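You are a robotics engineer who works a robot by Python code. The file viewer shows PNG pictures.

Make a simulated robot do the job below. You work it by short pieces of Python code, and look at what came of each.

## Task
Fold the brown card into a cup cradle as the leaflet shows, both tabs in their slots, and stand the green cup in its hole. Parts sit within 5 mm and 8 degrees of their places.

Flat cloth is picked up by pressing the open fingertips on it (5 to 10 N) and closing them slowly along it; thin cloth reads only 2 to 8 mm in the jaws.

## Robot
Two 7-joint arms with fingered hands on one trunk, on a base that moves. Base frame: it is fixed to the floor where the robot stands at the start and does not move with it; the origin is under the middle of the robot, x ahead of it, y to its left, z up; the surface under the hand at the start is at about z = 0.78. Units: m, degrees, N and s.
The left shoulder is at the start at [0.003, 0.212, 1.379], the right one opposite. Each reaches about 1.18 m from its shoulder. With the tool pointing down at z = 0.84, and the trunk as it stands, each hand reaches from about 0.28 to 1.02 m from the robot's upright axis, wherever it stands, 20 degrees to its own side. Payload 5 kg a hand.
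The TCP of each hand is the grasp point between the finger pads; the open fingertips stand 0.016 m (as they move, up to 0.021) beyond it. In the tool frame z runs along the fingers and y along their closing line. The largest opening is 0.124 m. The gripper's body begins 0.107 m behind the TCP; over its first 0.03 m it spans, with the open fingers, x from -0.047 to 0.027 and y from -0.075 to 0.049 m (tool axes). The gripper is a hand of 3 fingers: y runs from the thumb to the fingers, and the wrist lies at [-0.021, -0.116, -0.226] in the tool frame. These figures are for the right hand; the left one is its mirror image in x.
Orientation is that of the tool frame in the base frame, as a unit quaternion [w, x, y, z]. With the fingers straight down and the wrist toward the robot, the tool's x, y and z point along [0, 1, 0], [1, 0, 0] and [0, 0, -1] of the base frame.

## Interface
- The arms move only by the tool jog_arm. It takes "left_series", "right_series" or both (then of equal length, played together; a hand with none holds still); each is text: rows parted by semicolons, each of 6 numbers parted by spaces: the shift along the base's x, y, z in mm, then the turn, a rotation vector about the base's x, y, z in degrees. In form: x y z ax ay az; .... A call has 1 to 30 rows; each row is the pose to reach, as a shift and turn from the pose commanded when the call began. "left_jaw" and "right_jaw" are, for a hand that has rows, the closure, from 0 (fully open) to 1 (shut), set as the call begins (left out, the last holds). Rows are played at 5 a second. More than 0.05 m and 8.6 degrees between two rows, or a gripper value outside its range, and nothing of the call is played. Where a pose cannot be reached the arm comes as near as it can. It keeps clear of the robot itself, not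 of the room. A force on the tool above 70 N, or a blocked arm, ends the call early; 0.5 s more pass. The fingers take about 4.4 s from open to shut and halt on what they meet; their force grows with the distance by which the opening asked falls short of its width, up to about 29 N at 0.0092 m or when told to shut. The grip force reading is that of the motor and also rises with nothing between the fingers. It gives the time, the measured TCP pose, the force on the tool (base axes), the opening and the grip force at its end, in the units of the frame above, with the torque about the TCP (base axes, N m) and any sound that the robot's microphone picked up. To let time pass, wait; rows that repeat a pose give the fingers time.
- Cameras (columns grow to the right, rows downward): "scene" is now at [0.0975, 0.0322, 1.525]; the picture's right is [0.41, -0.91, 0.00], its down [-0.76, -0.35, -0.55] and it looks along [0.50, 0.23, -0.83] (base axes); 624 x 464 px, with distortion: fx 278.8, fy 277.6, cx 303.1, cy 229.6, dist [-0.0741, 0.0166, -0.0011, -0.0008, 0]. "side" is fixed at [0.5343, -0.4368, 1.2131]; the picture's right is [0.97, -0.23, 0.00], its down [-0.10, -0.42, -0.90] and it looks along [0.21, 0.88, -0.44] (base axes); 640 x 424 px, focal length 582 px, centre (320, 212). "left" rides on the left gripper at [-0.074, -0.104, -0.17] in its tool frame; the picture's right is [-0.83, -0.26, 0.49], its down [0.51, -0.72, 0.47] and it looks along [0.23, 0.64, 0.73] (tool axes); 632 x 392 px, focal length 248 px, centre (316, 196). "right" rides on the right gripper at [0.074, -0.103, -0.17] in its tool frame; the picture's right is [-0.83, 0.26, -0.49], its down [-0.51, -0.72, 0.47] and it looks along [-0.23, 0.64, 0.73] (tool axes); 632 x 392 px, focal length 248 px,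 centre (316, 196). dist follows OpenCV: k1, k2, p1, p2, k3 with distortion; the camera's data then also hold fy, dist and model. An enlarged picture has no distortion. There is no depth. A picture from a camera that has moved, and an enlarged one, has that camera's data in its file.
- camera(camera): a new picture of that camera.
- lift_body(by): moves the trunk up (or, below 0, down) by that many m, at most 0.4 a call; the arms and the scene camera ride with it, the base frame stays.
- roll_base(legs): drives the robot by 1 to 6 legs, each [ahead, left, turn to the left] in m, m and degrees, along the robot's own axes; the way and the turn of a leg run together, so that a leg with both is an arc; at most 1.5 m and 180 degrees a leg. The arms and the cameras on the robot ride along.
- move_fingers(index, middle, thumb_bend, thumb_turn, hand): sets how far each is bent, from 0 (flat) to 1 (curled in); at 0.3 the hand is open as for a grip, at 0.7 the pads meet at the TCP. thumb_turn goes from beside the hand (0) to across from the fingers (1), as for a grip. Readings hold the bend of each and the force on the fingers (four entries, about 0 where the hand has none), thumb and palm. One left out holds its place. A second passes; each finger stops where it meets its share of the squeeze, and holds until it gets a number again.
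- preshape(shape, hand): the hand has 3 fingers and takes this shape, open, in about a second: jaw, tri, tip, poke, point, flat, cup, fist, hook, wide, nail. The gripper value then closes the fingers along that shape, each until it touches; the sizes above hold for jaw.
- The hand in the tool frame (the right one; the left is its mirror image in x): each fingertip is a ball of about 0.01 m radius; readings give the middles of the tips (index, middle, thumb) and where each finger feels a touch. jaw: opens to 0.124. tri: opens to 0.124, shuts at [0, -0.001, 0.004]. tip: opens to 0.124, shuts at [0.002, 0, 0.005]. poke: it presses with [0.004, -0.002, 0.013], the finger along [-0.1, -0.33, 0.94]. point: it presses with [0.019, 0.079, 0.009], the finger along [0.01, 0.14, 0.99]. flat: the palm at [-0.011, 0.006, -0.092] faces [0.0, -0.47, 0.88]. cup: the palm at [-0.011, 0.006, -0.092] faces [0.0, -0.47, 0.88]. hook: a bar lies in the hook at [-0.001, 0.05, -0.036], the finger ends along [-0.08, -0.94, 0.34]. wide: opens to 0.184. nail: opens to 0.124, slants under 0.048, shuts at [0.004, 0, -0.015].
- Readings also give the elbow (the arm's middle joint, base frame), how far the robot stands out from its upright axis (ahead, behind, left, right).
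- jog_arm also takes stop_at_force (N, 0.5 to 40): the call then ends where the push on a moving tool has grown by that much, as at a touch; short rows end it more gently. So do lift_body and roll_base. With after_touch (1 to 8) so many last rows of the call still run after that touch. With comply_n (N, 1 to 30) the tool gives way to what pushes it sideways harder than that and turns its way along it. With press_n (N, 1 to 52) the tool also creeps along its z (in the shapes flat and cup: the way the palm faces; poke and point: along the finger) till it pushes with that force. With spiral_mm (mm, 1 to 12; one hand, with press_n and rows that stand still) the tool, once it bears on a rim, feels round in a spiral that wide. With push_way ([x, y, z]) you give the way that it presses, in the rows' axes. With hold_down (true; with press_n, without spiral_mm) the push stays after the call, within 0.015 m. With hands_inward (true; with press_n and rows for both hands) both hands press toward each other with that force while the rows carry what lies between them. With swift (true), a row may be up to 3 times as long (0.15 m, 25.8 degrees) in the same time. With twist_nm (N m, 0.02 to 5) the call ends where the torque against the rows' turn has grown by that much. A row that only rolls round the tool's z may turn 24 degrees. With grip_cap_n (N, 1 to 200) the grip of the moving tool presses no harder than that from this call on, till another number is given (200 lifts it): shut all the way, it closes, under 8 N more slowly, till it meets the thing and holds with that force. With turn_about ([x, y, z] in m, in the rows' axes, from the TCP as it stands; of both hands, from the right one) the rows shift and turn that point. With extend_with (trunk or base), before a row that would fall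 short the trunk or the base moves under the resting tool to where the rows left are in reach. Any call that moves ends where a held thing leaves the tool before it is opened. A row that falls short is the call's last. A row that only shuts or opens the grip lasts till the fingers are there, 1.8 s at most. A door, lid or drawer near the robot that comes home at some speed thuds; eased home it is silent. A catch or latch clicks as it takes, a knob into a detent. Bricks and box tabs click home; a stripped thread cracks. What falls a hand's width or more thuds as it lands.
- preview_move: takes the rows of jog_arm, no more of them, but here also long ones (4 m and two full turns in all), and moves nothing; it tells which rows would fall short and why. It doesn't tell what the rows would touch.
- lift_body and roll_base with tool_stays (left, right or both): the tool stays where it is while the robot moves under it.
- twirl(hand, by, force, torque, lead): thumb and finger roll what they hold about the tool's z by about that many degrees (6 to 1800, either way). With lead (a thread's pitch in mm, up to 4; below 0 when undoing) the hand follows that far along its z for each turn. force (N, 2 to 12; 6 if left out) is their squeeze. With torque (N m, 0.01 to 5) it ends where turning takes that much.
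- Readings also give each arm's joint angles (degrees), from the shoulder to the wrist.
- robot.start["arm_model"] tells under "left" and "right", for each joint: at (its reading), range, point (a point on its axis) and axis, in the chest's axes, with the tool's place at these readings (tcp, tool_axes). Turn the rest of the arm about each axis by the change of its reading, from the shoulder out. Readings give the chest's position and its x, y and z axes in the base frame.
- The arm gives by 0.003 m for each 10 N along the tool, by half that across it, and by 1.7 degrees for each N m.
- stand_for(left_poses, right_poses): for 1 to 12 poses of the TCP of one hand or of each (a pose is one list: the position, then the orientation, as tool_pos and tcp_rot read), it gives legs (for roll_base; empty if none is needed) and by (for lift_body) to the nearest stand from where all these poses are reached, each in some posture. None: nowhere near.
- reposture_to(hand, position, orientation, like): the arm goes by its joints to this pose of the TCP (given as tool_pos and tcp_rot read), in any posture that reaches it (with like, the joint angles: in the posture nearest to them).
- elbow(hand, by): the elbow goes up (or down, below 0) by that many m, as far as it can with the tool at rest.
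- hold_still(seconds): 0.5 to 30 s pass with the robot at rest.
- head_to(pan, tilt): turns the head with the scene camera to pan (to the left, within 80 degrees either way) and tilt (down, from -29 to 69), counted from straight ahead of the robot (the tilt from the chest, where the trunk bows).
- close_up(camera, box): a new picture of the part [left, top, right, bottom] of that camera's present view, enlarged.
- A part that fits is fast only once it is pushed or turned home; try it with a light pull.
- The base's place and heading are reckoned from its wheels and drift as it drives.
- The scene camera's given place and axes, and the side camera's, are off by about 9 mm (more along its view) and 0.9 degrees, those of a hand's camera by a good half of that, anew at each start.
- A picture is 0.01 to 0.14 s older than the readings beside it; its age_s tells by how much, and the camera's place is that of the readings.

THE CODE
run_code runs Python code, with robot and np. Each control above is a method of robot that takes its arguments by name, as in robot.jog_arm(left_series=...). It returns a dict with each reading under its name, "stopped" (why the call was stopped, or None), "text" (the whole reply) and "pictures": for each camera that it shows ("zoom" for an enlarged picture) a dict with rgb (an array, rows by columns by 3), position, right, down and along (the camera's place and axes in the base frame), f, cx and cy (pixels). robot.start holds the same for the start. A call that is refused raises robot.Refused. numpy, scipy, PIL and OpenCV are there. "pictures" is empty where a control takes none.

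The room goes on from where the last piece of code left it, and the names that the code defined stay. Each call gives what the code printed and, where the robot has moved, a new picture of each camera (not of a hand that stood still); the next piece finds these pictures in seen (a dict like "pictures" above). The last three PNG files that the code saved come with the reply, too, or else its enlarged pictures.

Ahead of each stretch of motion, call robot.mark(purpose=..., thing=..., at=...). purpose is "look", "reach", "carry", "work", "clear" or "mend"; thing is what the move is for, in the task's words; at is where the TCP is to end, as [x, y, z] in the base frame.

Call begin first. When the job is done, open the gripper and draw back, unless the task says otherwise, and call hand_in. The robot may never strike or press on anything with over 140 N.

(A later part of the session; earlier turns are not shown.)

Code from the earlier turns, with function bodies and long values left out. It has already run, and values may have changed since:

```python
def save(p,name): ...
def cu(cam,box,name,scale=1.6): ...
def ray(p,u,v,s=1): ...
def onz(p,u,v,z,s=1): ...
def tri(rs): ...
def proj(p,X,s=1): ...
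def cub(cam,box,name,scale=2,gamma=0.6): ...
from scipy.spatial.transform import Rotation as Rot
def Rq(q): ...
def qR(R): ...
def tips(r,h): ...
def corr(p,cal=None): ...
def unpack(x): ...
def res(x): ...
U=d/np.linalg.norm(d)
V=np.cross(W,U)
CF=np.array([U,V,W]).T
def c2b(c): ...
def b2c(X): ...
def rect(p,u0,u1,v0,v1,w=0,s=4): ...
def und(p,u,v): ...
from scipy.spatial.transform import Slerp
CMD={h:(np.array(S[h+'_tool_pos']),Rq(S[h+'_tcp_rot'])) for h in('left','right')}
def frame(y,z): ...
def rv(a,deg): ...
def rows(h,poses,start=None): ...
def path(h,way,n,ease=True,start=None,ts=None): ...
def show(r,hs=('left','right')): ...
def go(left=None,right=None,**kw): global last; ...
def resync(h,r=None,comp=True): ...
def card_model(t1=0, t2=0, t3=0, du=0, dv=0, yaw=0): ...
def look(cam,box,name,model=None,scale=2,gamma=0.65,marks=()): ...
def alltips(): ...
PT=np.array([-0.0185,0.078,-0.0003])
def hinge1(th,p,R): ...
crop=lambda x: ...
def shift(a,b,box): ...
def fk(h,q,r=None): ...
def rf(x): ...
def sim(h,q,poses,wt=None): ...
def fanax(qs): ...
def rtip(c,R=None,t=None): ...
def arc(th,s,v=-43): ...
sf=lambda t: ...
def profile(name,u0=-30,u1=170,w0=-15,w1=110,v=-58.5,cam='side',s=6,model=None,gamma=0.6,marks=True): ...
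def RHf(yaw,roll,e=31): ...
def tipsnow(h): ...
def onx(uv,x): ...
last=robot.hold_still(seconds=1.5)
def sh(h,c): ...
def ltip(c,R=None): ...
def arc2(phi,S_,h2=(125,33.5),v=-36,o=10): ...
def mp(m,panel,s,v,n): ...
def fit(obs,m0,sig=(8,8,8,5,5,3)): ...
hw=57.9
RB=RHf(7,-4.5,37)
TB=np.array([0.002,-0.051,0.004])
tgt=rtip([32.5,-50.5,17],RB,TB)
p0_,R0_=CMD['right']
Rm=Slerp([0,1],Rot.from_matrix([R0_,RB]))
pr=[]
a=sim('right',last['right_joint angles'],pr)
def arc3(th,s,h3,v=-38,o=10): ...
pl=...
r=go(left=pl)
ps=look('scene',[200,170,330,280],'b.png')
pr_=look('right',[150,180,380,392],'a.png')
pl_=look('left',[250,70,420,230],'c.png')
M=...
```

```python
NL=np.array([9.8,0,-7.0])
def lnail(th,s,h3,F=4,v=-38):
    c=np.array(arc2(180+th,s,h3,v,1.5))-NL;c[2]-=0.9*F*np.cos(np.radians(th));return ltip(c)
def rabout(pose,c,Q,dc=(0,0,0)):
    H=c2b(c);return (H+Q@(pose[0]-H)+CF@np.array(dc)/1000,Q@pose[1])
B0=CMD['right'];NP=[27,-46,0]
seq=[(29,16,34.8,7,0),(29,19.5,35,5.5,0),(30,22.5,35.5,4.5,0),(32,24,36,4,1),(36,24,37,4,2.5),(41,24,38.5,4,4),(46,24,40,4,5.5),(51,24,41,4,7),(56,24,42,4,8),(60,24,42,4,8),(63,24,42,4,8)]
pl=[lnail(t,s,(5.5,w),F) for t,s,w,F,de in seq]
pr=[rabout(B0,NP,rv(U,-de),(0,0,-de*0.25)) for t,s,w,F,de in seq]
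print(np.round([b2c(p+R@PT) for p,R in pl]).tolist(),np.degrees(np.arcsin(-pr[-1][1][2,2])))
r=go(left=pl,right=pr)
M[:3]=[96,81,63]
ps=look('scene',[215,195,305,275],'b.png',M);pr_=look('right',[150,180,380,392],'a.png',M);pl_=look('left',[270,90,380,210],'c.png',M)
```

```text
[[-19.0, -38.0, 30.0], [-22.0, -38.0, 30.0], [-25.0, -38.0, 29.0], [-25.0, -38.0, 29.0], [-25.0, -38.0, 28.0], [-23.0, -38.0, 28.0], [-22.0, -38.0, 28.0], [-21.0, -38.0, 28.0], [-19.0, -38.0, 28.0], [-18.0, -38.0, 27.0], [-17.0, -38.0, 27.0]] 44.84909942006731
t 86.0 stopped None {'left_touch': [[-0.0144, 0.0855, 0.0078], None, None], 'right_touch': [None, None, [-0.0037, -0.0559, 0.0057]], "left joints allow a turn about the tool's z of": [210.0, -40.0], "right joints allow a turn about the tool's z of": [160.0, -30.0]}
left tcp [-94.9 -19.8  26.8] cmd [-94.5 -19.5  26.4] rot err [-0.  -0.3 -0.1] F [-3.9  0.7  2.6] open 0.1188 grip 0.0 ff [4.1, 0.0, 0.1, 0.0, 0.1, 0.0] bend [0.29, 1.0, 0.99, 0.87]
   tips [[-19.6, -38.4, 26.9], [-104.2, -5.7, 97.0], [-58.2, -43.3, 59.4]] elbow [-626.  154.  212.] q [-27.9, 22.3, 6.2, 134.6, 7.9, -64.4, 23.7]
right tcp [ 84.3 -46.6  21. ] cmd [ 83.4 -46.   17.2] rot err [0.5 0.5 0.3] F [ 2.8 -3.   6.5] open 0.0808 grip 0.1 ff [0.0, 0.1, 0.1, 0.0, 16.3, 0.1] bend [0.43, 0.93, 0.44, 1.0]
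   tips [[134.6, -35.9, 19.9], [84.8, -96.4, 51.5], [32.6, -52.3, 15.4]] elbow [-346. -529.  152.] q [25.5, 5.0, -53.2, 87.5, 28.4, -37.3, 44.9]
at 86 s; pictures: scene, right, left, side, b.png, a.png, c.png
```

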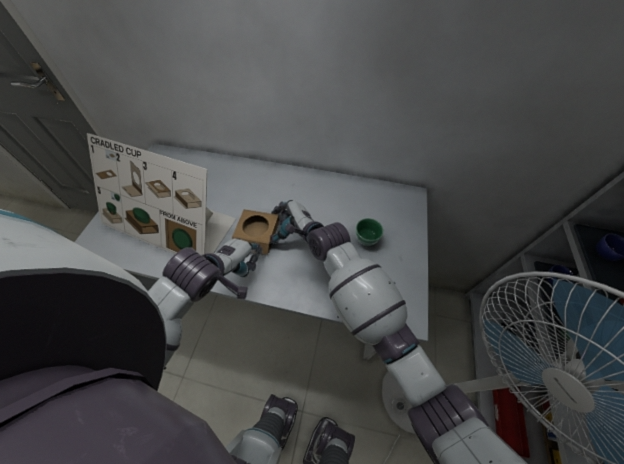

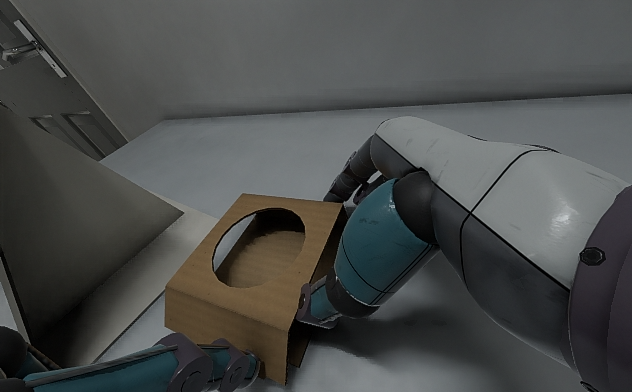

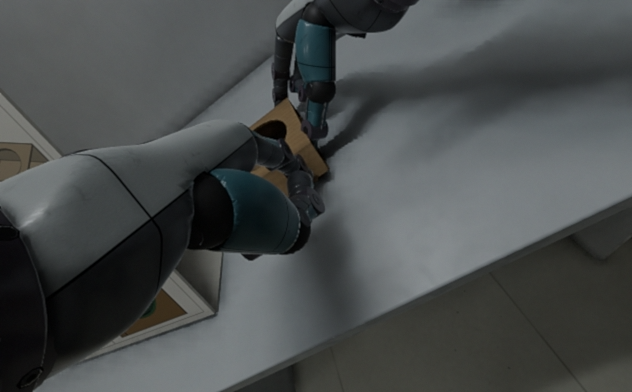

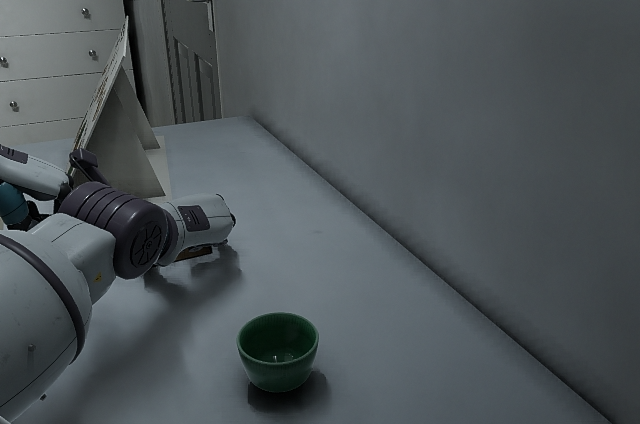

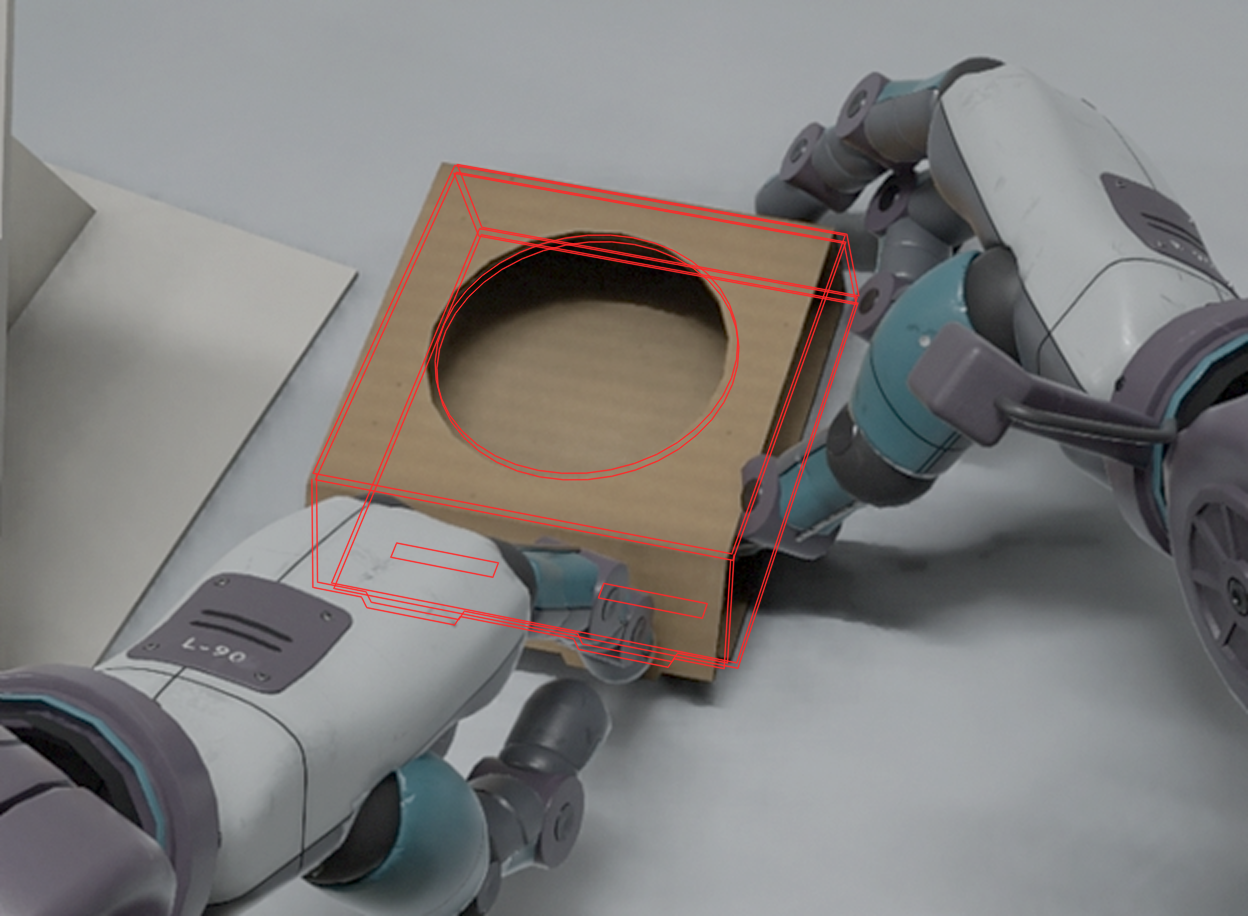

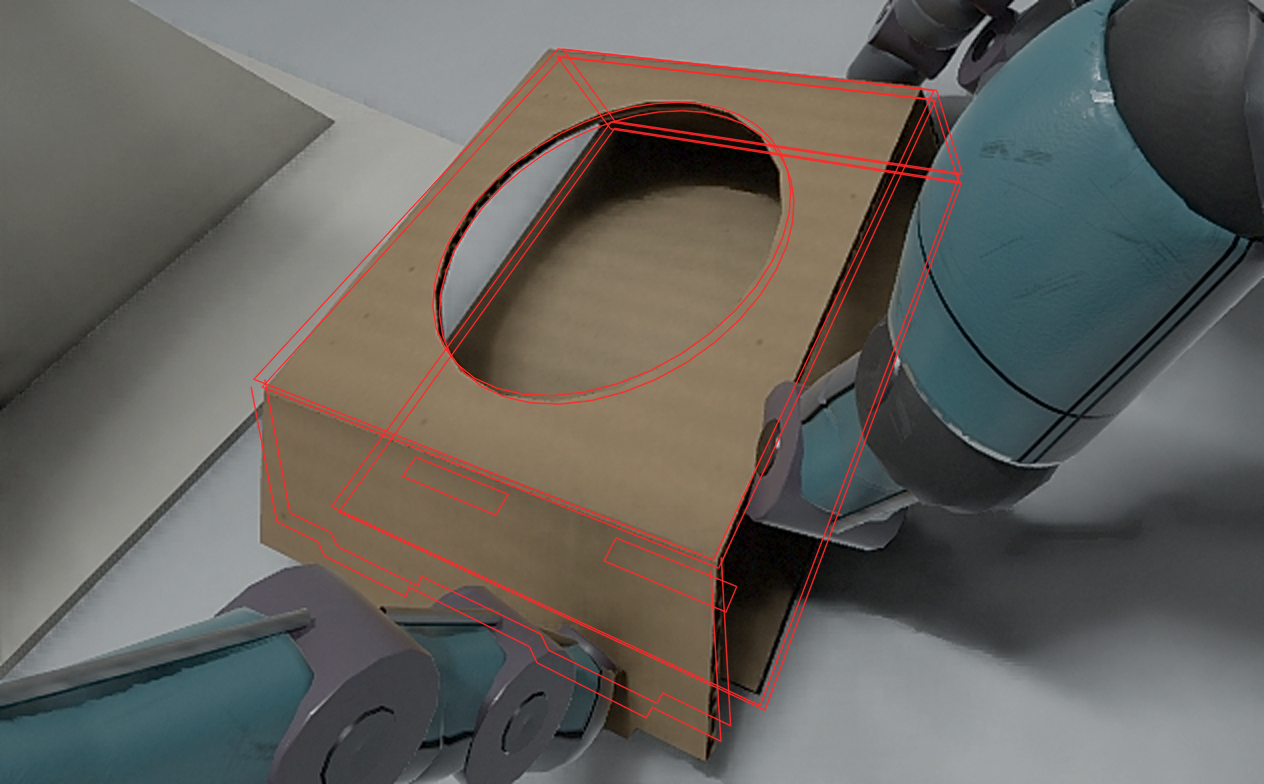

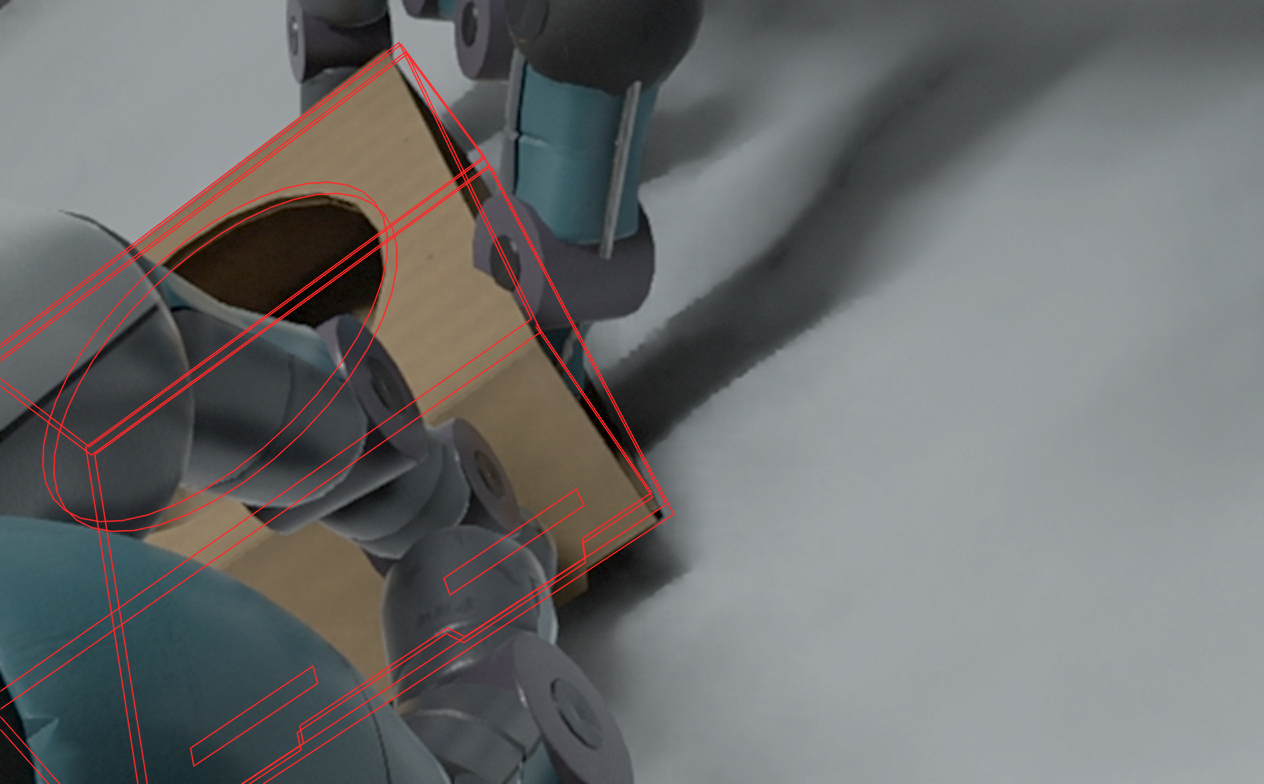

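```python
M=fit([(ps,(712,679),(3,33.5,-hw,-1.5)),(ps,(441,163),(2,0,hw,-1.5)),(ps,(833,230),(2,0,-hw,-1.5)),(ps,(308,486),(3,0,hw,-1.5)),(ps,(724,560),(3,0,-hw,-1.5)),
(pr_,(550,49),(2,0,hw,-1.5)),(pr_,(919,89),(2,0,-hw,-1.5)),(pr_,(759,690),(0,0,-hw,1.5)),(pr_,(263,391),(3,0,hw,-1.5)),(pr_,(717,569),(3,0,-hw,-1.5)),(pr_,(706,758),(3,33.5,-hw,-1.5)),(pr_,(260,542),(3,33.5,hw,-1.5)),
(pl_,(655,521),(3,33.5,-hw,-1.5)),(pl_,(386,51),(2,0,-hw,-1.5)),(pl_,(663,511),(0,0,-hw,1.5))],(98,81,55,-2,-3,1.5),(8,8,10,3,3,1))
def rep(M):
    print('h3',mp(M,3,0,-38,0),'tab',mp(M,3,36.5,-38,0),'slot',mp(M,0,13.6,-38,0),'under T at thumb',mp(M,2,86,-hw,1.5))
    for h in('left','right'):
        print(h,[b2c(np.array(last[h+'_tool_pos'])+Rq(last[h+'_tcp_rot'])@t) for t in last.get(h+'_touch',[]) if t is not None])
rep(M)
look('right',[150,180,380,392],'a.png',M);look('side',[150,215,240,285],'c.png',M);
```

```text
[95.9 83.6 51.2 -1.4 -3.2  2.2] [ 0.7  0.2  0.7  0.   0.4 -0.2 -0.   0.1  0.5  0.7 -0.3 -0.4  0.7 -1.  -1.   0.4 -0.9  0.8 -0.7 -0.2 -0.1  0.4  0.1 -0.1 -0.3 -0.2 -0.3 -0.4 -1.6 -1. ]
h3 [ 10.0626 -40.8053  34.2857] tab [-13.0309 -41.6755   6.0336] slot [ 13.6493 -40.6701  -1.5   ] under T at thumb [ 35.5803 -59.7578  32.5685]
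left [array([ -9.4067, -34.2496,  19.5269])]
right [array([ 29.2002, -52.7106,  11.3851])]
at 86 s; pictures: a.png, c.png
```

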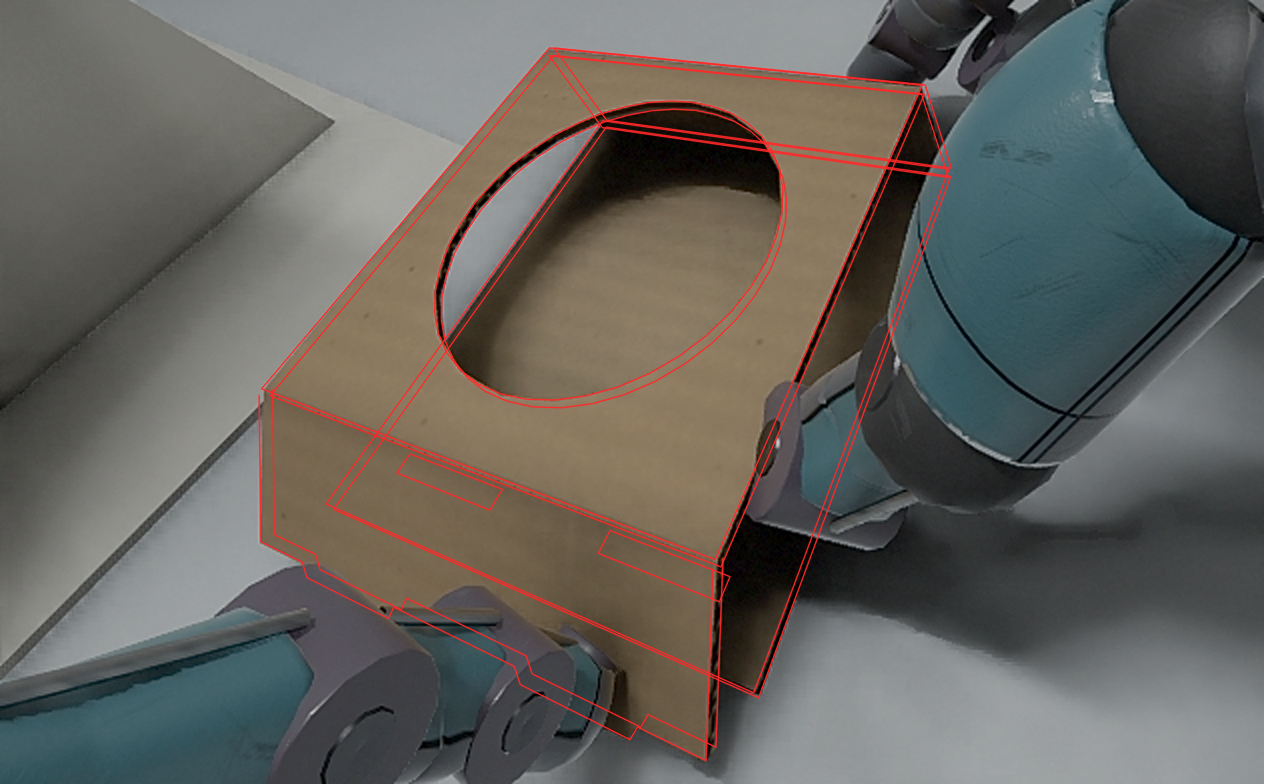

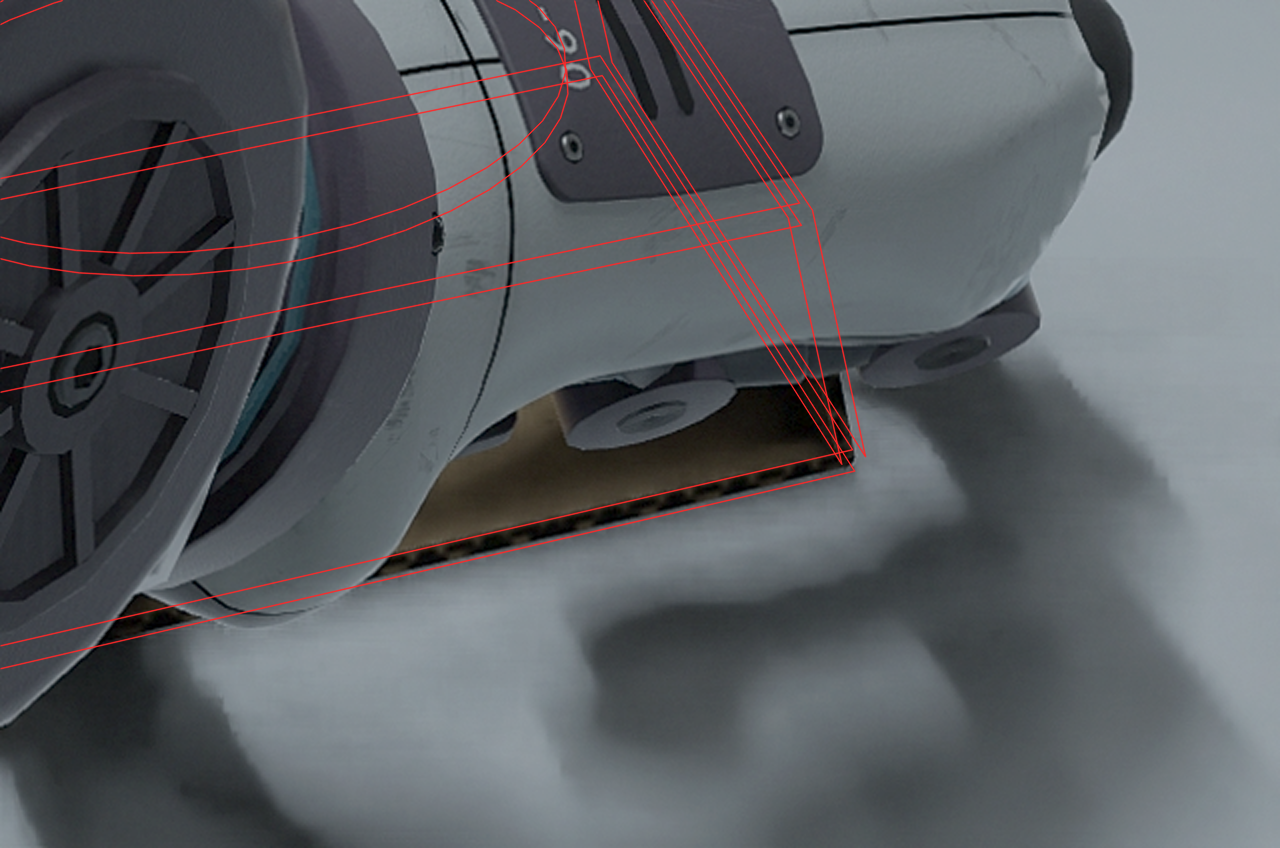

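```python
pl=[sh('left',[d,0,min(d*0.15,1.0)]) for d in(1.5,3.5,5.5,7.5,9.5,11)]
r=go(left=pl)
ps=look('scene',[215,195,305,275],'b.png');pr_=look('right',[150,180,380,392],'a.png');pl_=look('left',[270,90,380,210],'c.png');rep(M)
```

```text
t 87.7 stopped None {'left_touch': [[-0.014, 0.0857, 0.0065], None, None], 'right_touch': [None, None, [-0.0035, -0.0559, 0.0086]], "left joints allow a turn about the tool's z of": [220.0, -40.0]}
left tcp [-83.6 -20.7  27. ] cmd [-83.5 -19.5  27.4] rot err [-0.1 -0.2 -0.2] F [-3.4 -0.8  2. ] open 0.1188 grip 0.1 ff [4.1, 0.0, 0.1, 0.1, 0.1, 0.0] bend [0.29, 1.0, 0.99, 0.87]
   tips [[-6.8, -40.7, 26.9], [-92.8, -6.5, 97.2], [-46.9, -44.3, 59.5]] elbow [-617.  152.  210.] q [-26.4, 22.7, 6.0, 133.8, 8.6, -65.2, 23.5]
right tcp [ 84.5 -46.3  20.6] cmd [ 83.4 -46.   17.2] rot err [0.5 0.4 0.1] F [ 3.3 -2.3  5.5] open 0.0807 grip 0.0 ff [0.0, 0.0, 0.0, 0.0, 12.8, 0.0] bend [0.43, 0.93, 0.44, 1.0]
   tips [[134.8, -35.8, 19.6], [84.7, -96.2, 51.1], [34.2, -50.7, 16.2]] elbow [-347. -529.  152.] q [25.4, 4.9, -53.2, 87.5, 28.1, -37.3, 44.9]
h3 [ 10.0626 -40.8053  34.2857] tab [-13.0309 -41.6755   6.0336] slot [ 13.6493 -40.6701  -1.5   ] under T at thumb [ 35.5803 -59.7578  32.5685]
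left [array([  2.0533, -35.0157,  20.9145])]
right [array([ 29.1547, -50.0236,   9.0187])]
at 88 s; pictures: scene, left, side, b.png, a.png, c.png
```

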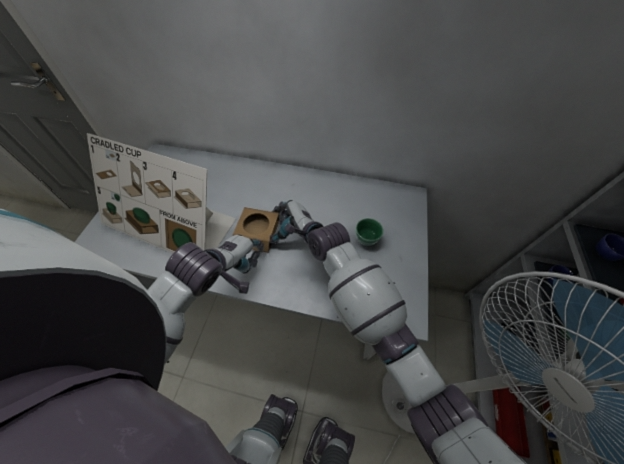

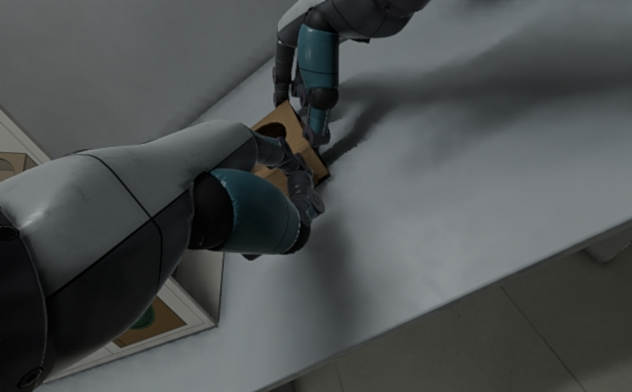

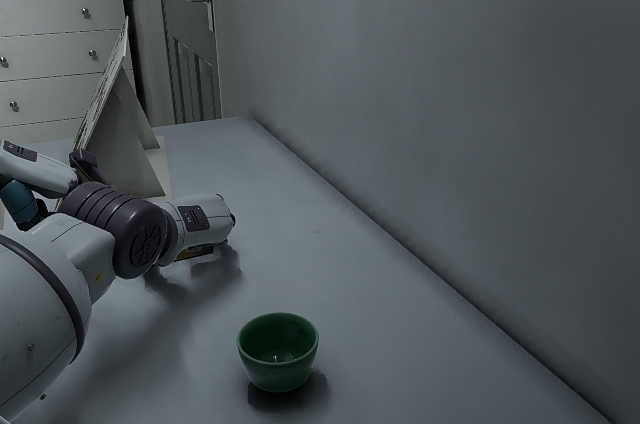

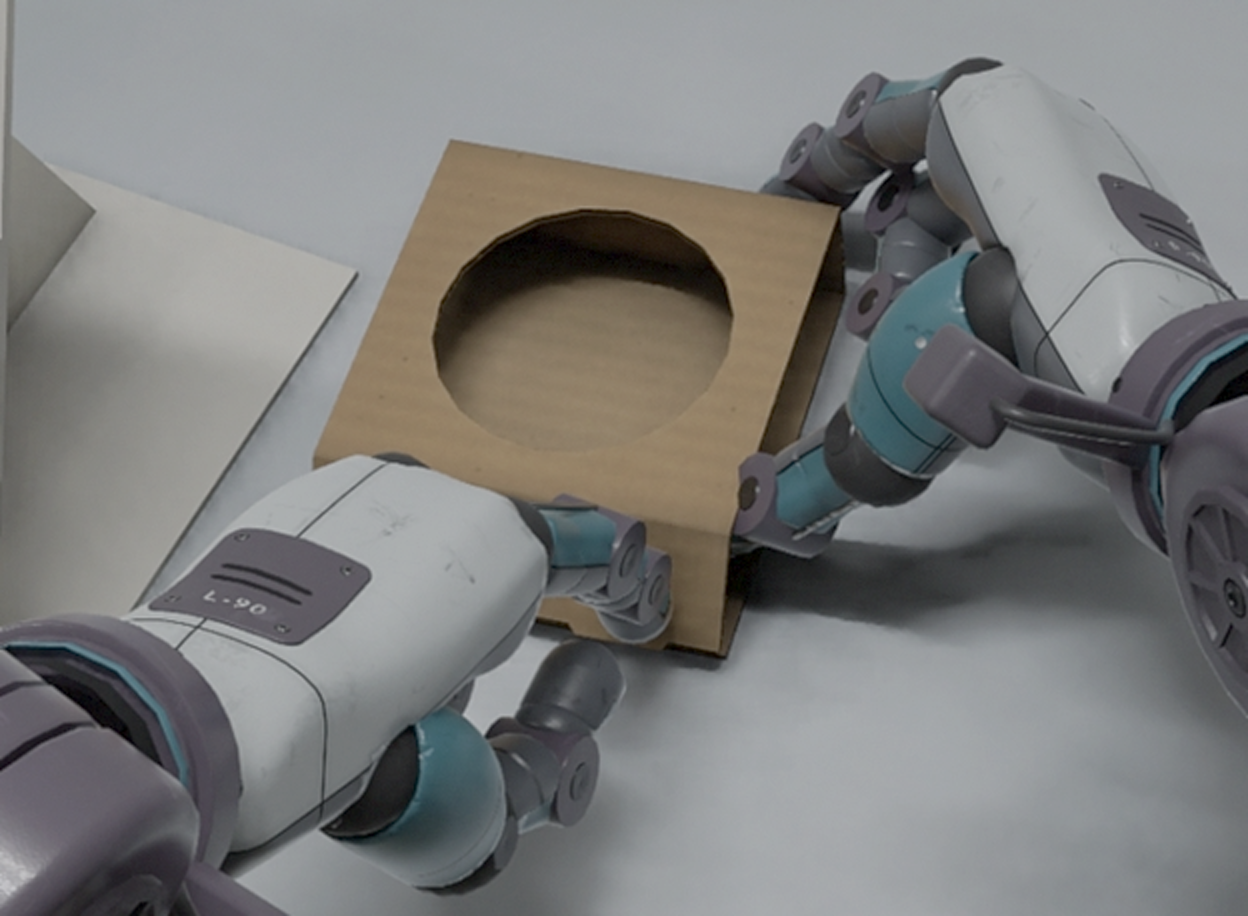

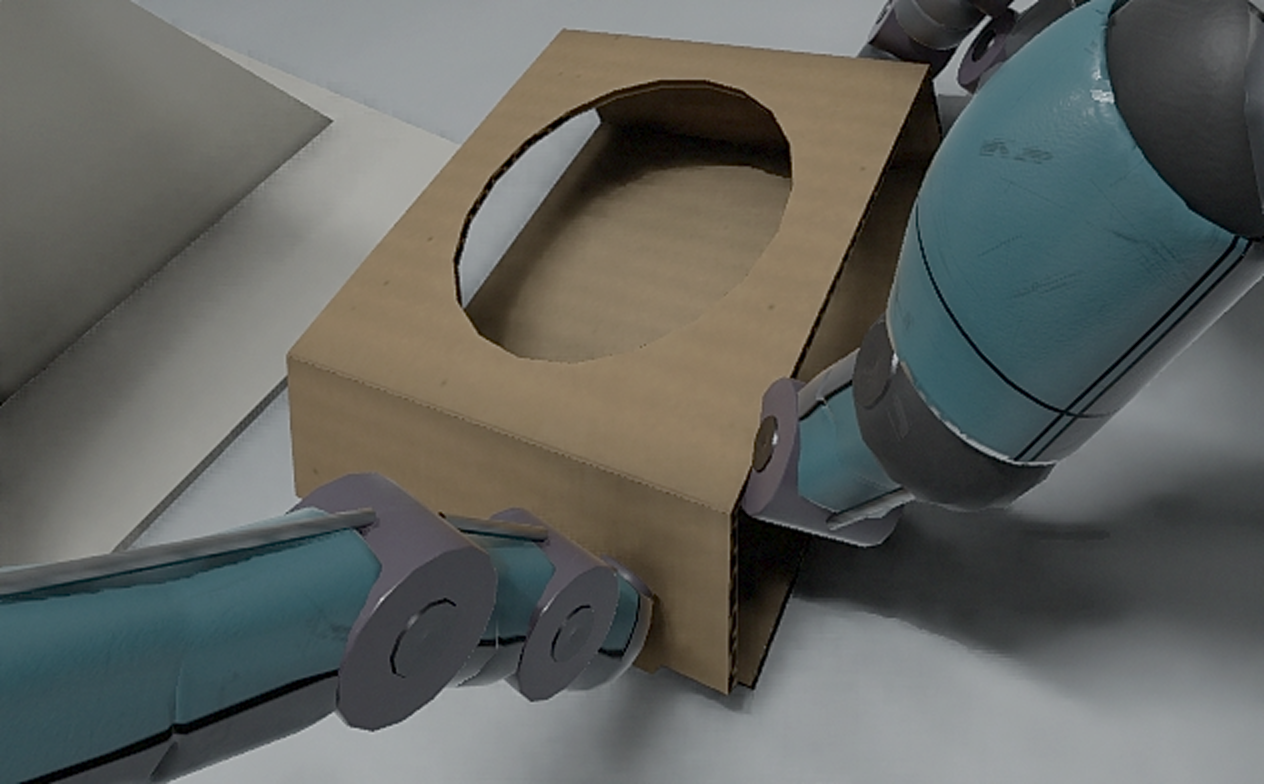

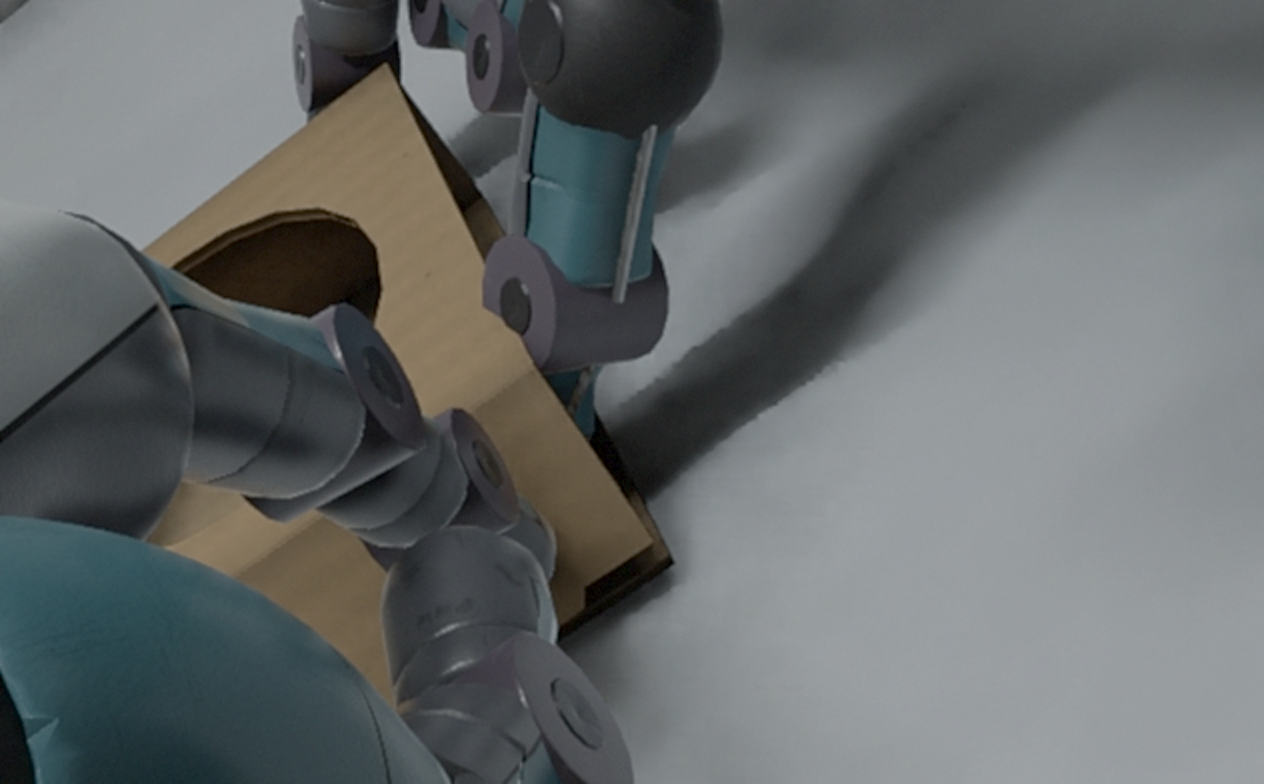

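```python
KP=dict(sR=(3,33.5,-hw,-1.5),sL=(3,33.5,hw,-1.5),h2L=(2,0,hw,-1.5),h2R=(2,0,-hw,-1.5),h3L=(3,0,hw,-1.5),h3R=(3,0,-hw,-1.5),bR=(0,0,-hw,1.5),bL=(0,0,hw,1.5),h1L=(0,122.9,hw,1.5),h1R=(0,122.9,-hw,1.5))
def ob(p,**k): return [(p,uv,KP[n]) for n,uv in k.items()]
M=fit(ob(ps,sR=(719,651),h2L=(451,140),h2R=(840,207),h3L=(314,459),h3R=(729,533),bR=(724,655),h1R=(843,291))+ob(pr_,h2L=(563,29),h2R=(928,64),bR=(753,686),h3L=(287,357),h3R=(731,514),sR=(728,693),h1L=(601,123))+ob(pl_,sR=(653,543),h2R=(386,63),bR=(672,560),h3R=(536,368),h1R=(482,197)),M,(12,12,12,3,3,1));rep(M)
```

```text
[82.8 96.8 53.4 -1.6 -1.9  1.9] [-0.1  0.7 -0.4  0.4 -0.4  0.4 -0.1  0.7  0.   1.5  0.4  0.7 -0.2  1.5 -0.7 -2.   0.  -2.2 -1.2 -0.8 -1.2 -1.  -0.6 -1.  -0.7 -0.6 -1.4 -2.   1.3 -0.8  0.9
 -0.5  0.6 -1.3  1.4 -0.1  0.9 -0.7]
h3 [ 17.6699 -39.2729  34.0559] tab [ -4.2845 -40.0043   4.906 ] slot [ 13.2657 -39.4196  -1.5   ] under T at thumb [ 43.1068 -58.3365  32.3693]
left [array([  2.0533, -35.0157,  20.9145])]
right [array([ 29.1547, -50.0236,   9.0187])]
at 88 s; pictures: none, as the robot has not moved
```

```python
r=go(right=[CMD['right']]*4,right_jaw=0.40);print(r['right_fingertips'])
ps=look('scene',[215,195,305,275],'b.png');pr_=look('right',[150,180,380,392],'a.png');pl_=look('left',[270,90,380,210],'c.png');print(tipsnow('right'))
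```

```text
t 89.2 stopped None {'left_mean force': [-3.73, 0.21, 1.78], 'left_touch': [[-0.0132, 0.0865, 0.0071], None, None], 'right_mean force': [4.42, -1.42, 4.5], 'right_touch': [[0.0033, 0.0396, 0.0037], None, [-0.0016, -0.0447, 0.0059]], "right joints allow a turn about the tool's z of": [160.0, -30.0]}
left tcp [-83.2 -19.2  27. ] cmd [-83.5 -19.5  27.4] rot err [-0.2 -0.5  0.1] F [-3.   1.8  2.9] open 0.0 grip 0.1 ff [4.0, 0.1, 0.1, 0.0, 0.0, 0.0] bend [0.28, 1.0, 0.99, 0.87]
   tips [[-5.7, -38.3, 27.7], [-92.7, -5.0, 97.1], [-46.5, -42.6, 59.7]] elbow [-615.  155.  209.] q [-26.4, 22.6, 6.1, 133.9, 8.4, -65.2, 23.6]
right tcp [ 86.2 -46.3  19.3] cmd [ 83.4 -46.   17.2] rot err [ 0.4 -0.   0. ] F [ 5.7 -1.8  3.5] open 0.0699 grip 1.1 ff [0.3, 0.0, 0.0, 0.1, 9.9, 0.1] bend [0.44, 0.97, 0.5, 1.0]
   tips [[133.3, -36.0, 18.5], [87.1, -101.8, 54.8], [45.0, -48.2, 15.9]] elbow [-350. -526.  149.] q [25.2, 4.8, -53.1, 87.4, 27.5, -36.9, 44.9]
[[0.0001, 0.0479, 0.0056], [-0.0131, -0.0042, -0.0644], [0.0019, -0.0412, 0.0032]]
[[ 131.6  -35.4   15.3]
 [  85.4 -100.2   52.3]
 [  43.1  -46.9   13.3]]
at 89 s; pictures: scene, right, left, side, b.png, a.png, c.png
```

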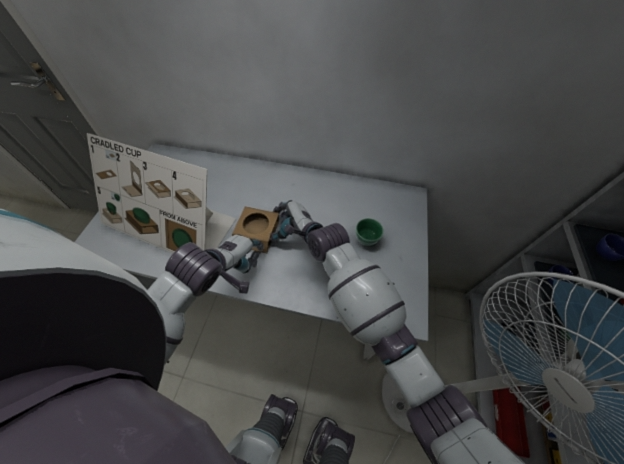

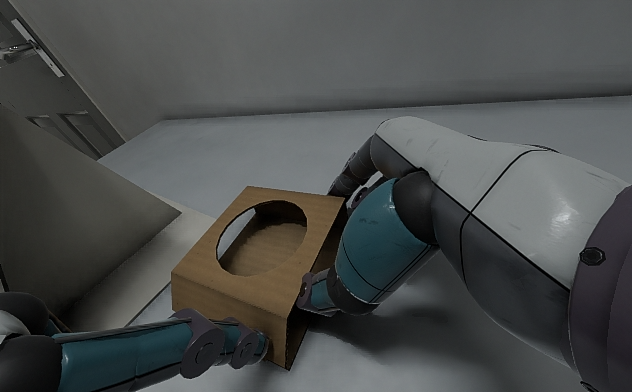

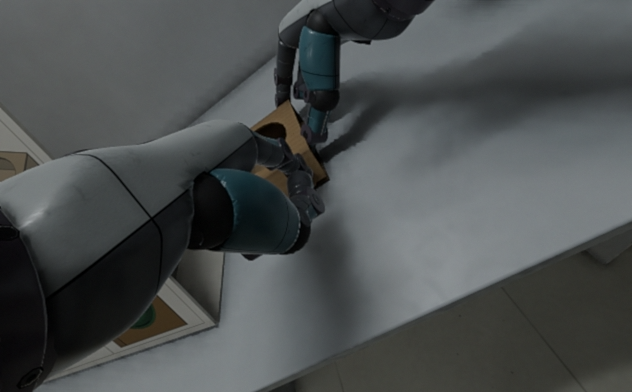

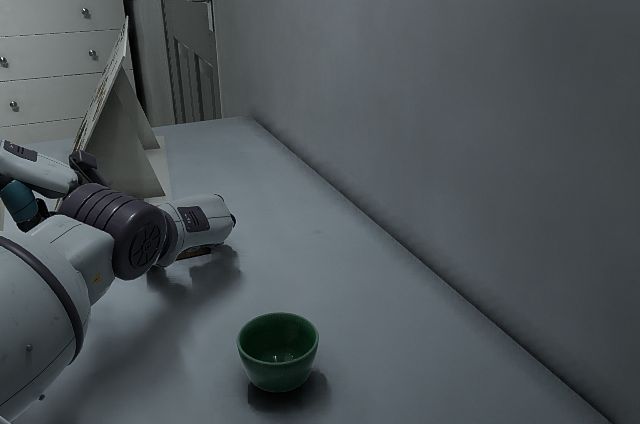

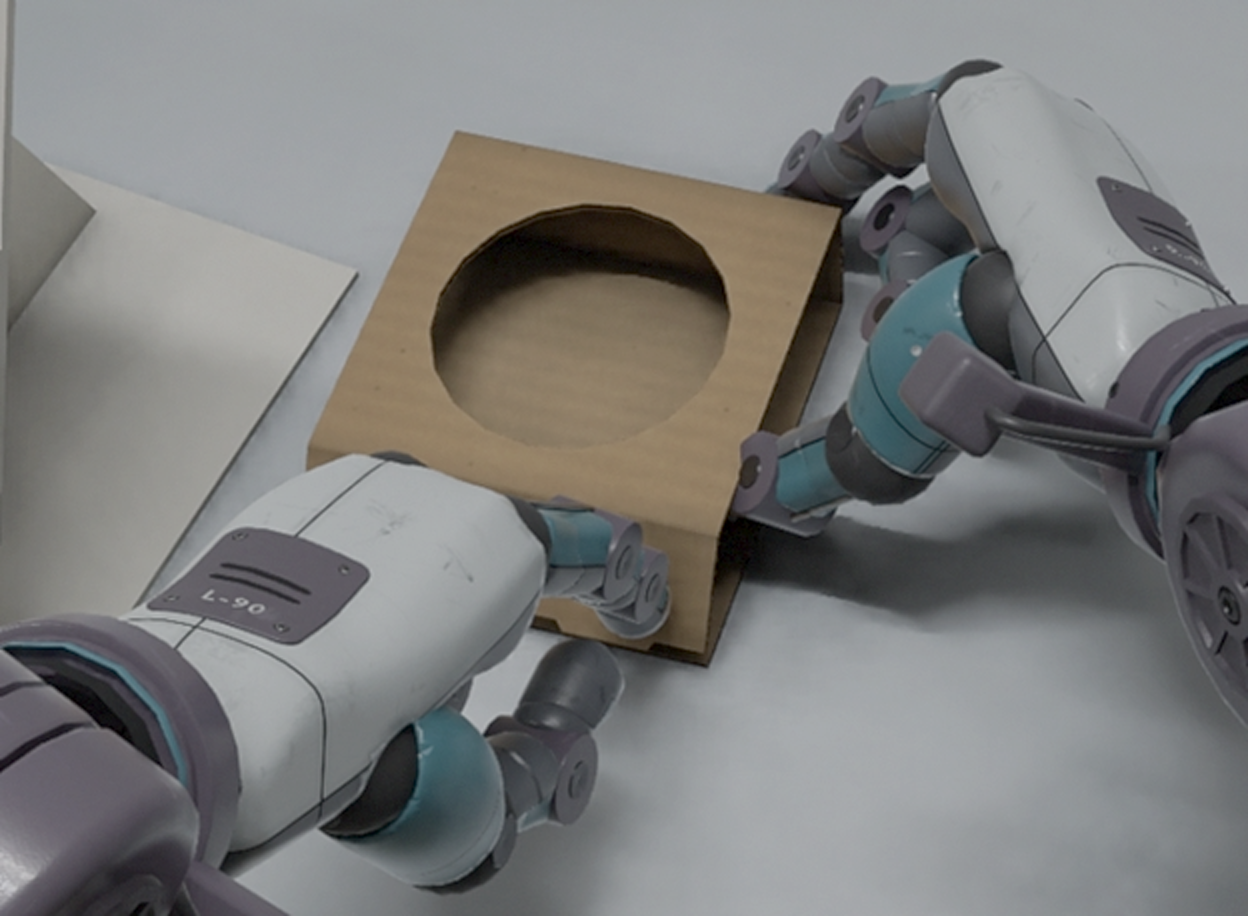

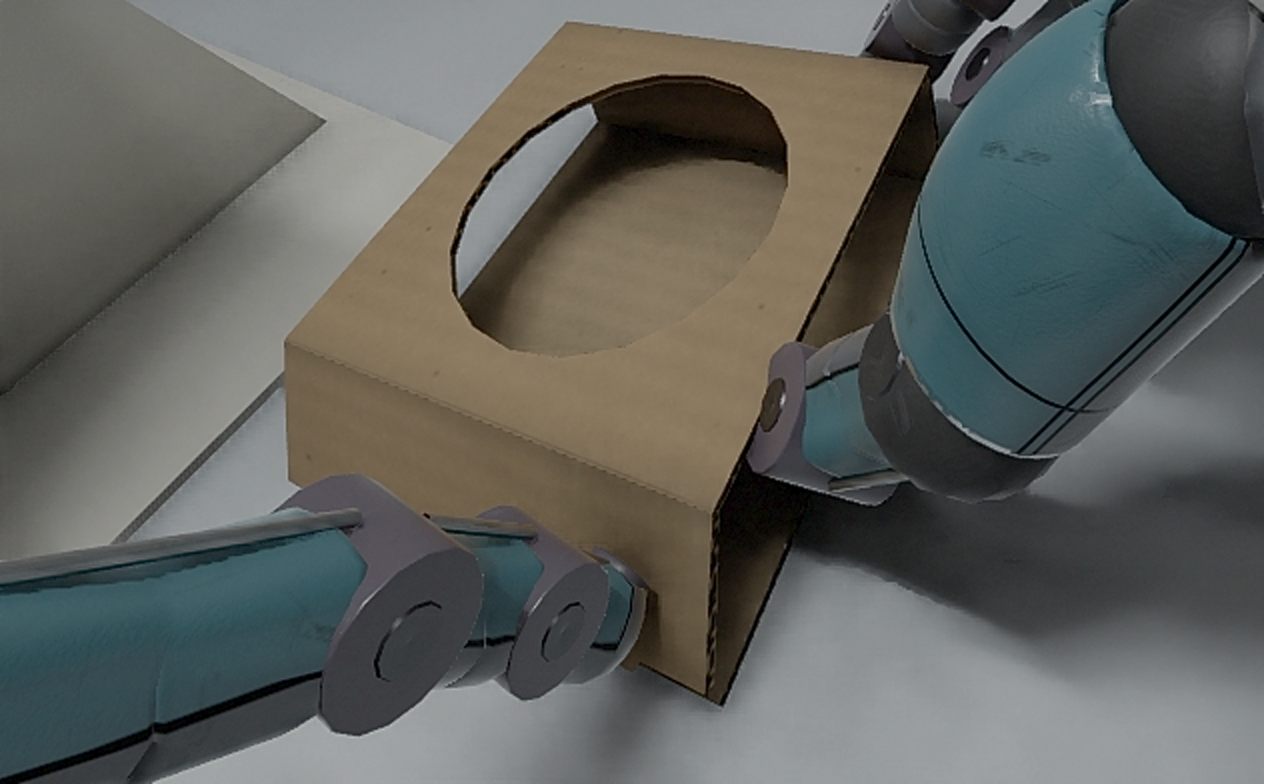

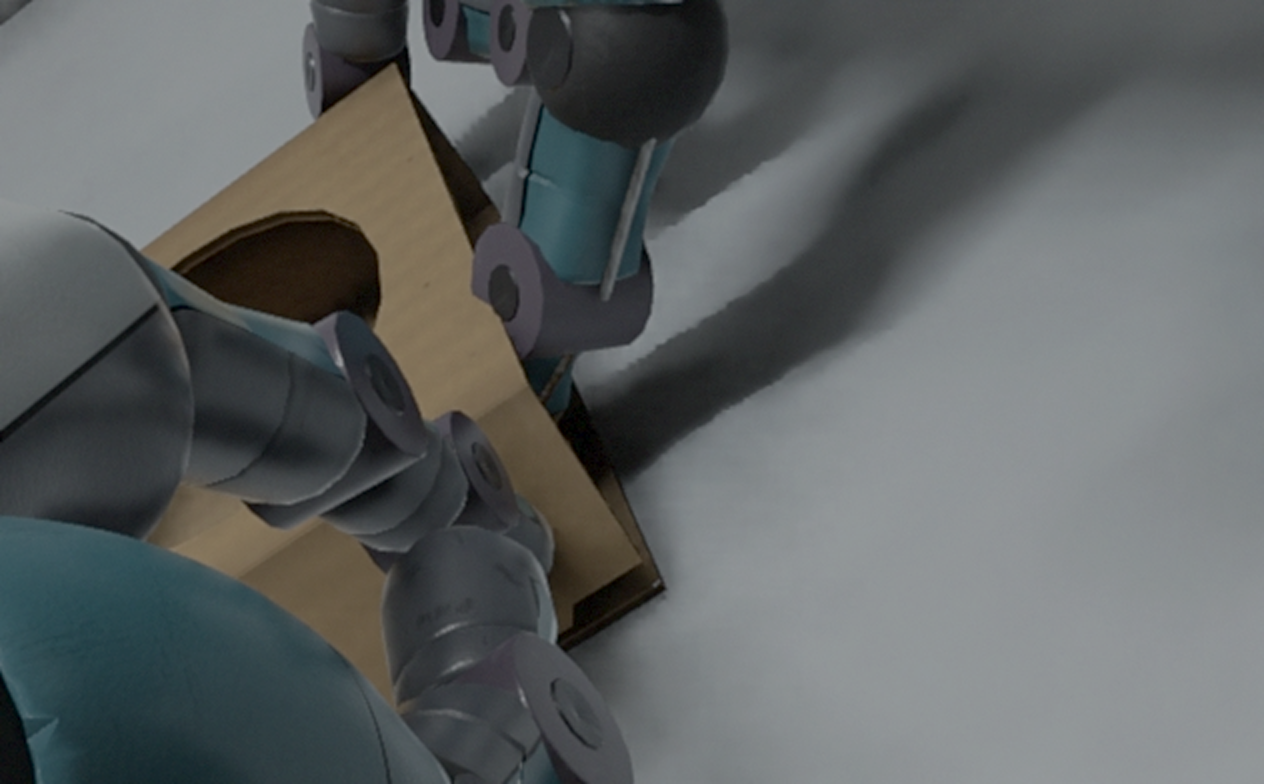

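```python
M=fit(ob(ps,sR=(704,652),h2L=(456,130),h2R=(841,207),h3L=(309,445),h3R=(716,536),bR=(707,664),h1R=(841,302))+ob(pr_,h2L=(567,22),h2R=(927,65),bR=(722,704),h3L=(285,340),h3R=(711,513),sR=(706,696),sL=(288,478),h1L=(600,122))+ob(pl_,sR=(641,561),h2R=(394,62),bR=(661,586),h3R=(530,385),h1R=(491,204)),M,(12,12,12,5,5,3));rep(M)
print(b2c(tips(last,'right')),mp(M,2,0,-36,0))
```

```text
[ 77.5 102.3  53.   -3.4   2.7  -0.1] [-0.5  0.5 -0.4  0.9 -0.6  1.2 -0.8  1.3 -0.2  0.9 -0.4  0.6 -0.8  1.3  1.2 -1.   1.7 -0.9 -0.1 -0.  -0.1 -0.   0.8 -0.2  0.2 -0.5 -0.2  0.3 -0.5 -0.9 -0.5
 -1.  -0.4 -0.4 -0.6 -1.5 -0.6 -0.4 -0.4 -1. ]
h3 [ 17.6927 -35.315   33.0999] tab [ -4.3935 -35.2687   4.0405] slot [ 10.0932 -35.2991  -1.5   ] under T at thumb [ 42.4448 -55.2669  31.5026]
left [array([  3.4227, -32.3031,  20.6942])]
right [array([124.7647, -36.239 ,  21.5656]), array([ 41.9157, -49.1069,  11.2796])]
[[ 133.3172  -36.0039   18.4772]
 [  87.0858 -101.7949   54.8482]
 [  45.0373  -48.1573   15.8779]] [128.4958 -33.5473  32.6652]
at 89 s; pictures: none, as the robot has not moved
```

```python
B1=CMD['right']
pr=[rabout(B1,[39,-45,0],rv(V,-8.5*k),(-2*k,0,0)) for k in(.1,.25,.42,.6,.77,.91,1)]
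r=go(right=pr);print(r['right_fingertips'])
ps=look('scene',[215,195,305,275],'b.png');pr_=look('right',[150,180,380,392],'a.png');pl_=look('left',[270,90,380,210],'c.png')
```

```text
t 91.1 stopped None {'left_touch': [[-0.0133, 0.0852, 0.0084], None, None], 'right_touch': [[0.001, 0.0406, 0.0045], None, [-0.0013, -0.0415, 0.01]], "right joints allow a turn about the tool's z of": [30.0, -310.0]}
left tcp [-84.3 -19.8  27.2] cmd [-83.5 -19.5  27.4] rot err [-0.1 -0.2 -0.4] F [-6.1  1.   0.8] open 0.1187 grip 0.1 ff [5.8, 0.1, 0.0, 0.0, 0.1, 0.1] bend [0.29, 1.0, 0.99, 0.87]
   tips [[-8.7, -38.8, 28.6], [-93.4, -5.6, 97.4], [-47.7, -43.4, 59.7]] elbow [-615.  153.  209.] q [-26.4, 22.7, 6.0, 133.9, 8.6, -65.3, 23.5]
right tcp [ 79.8 -46.9  25.3] cmd [ 78.4 -46.   23.6] rot err [0.2 0.7 0.3] F [ 6.5 -1.7  5.8] open 0.069 grip 1.2 ff [4.5, 0.0, 0.0, 0.0, 13.1, 0.0] bend [0.44, 0.94, 0.5, 1.0]
   tips [[128.0, -36.9, 31.2], [76.8, -98.7, 57.6], [41.1, -48.3, 18.3]] elbow [-369. -532.  145.] q [22.7, 5.5, -53.1, 89.5, 22.3, -31.4, 42.9]
[[-0.0003, 0.0493, 0.005], [-0.013, -0.0037, -0.0596], [0.0033, -0.0392, 0.0024]]
at 91 s; pictures: scene, right, left, side, b.png, a.png, c.png
```

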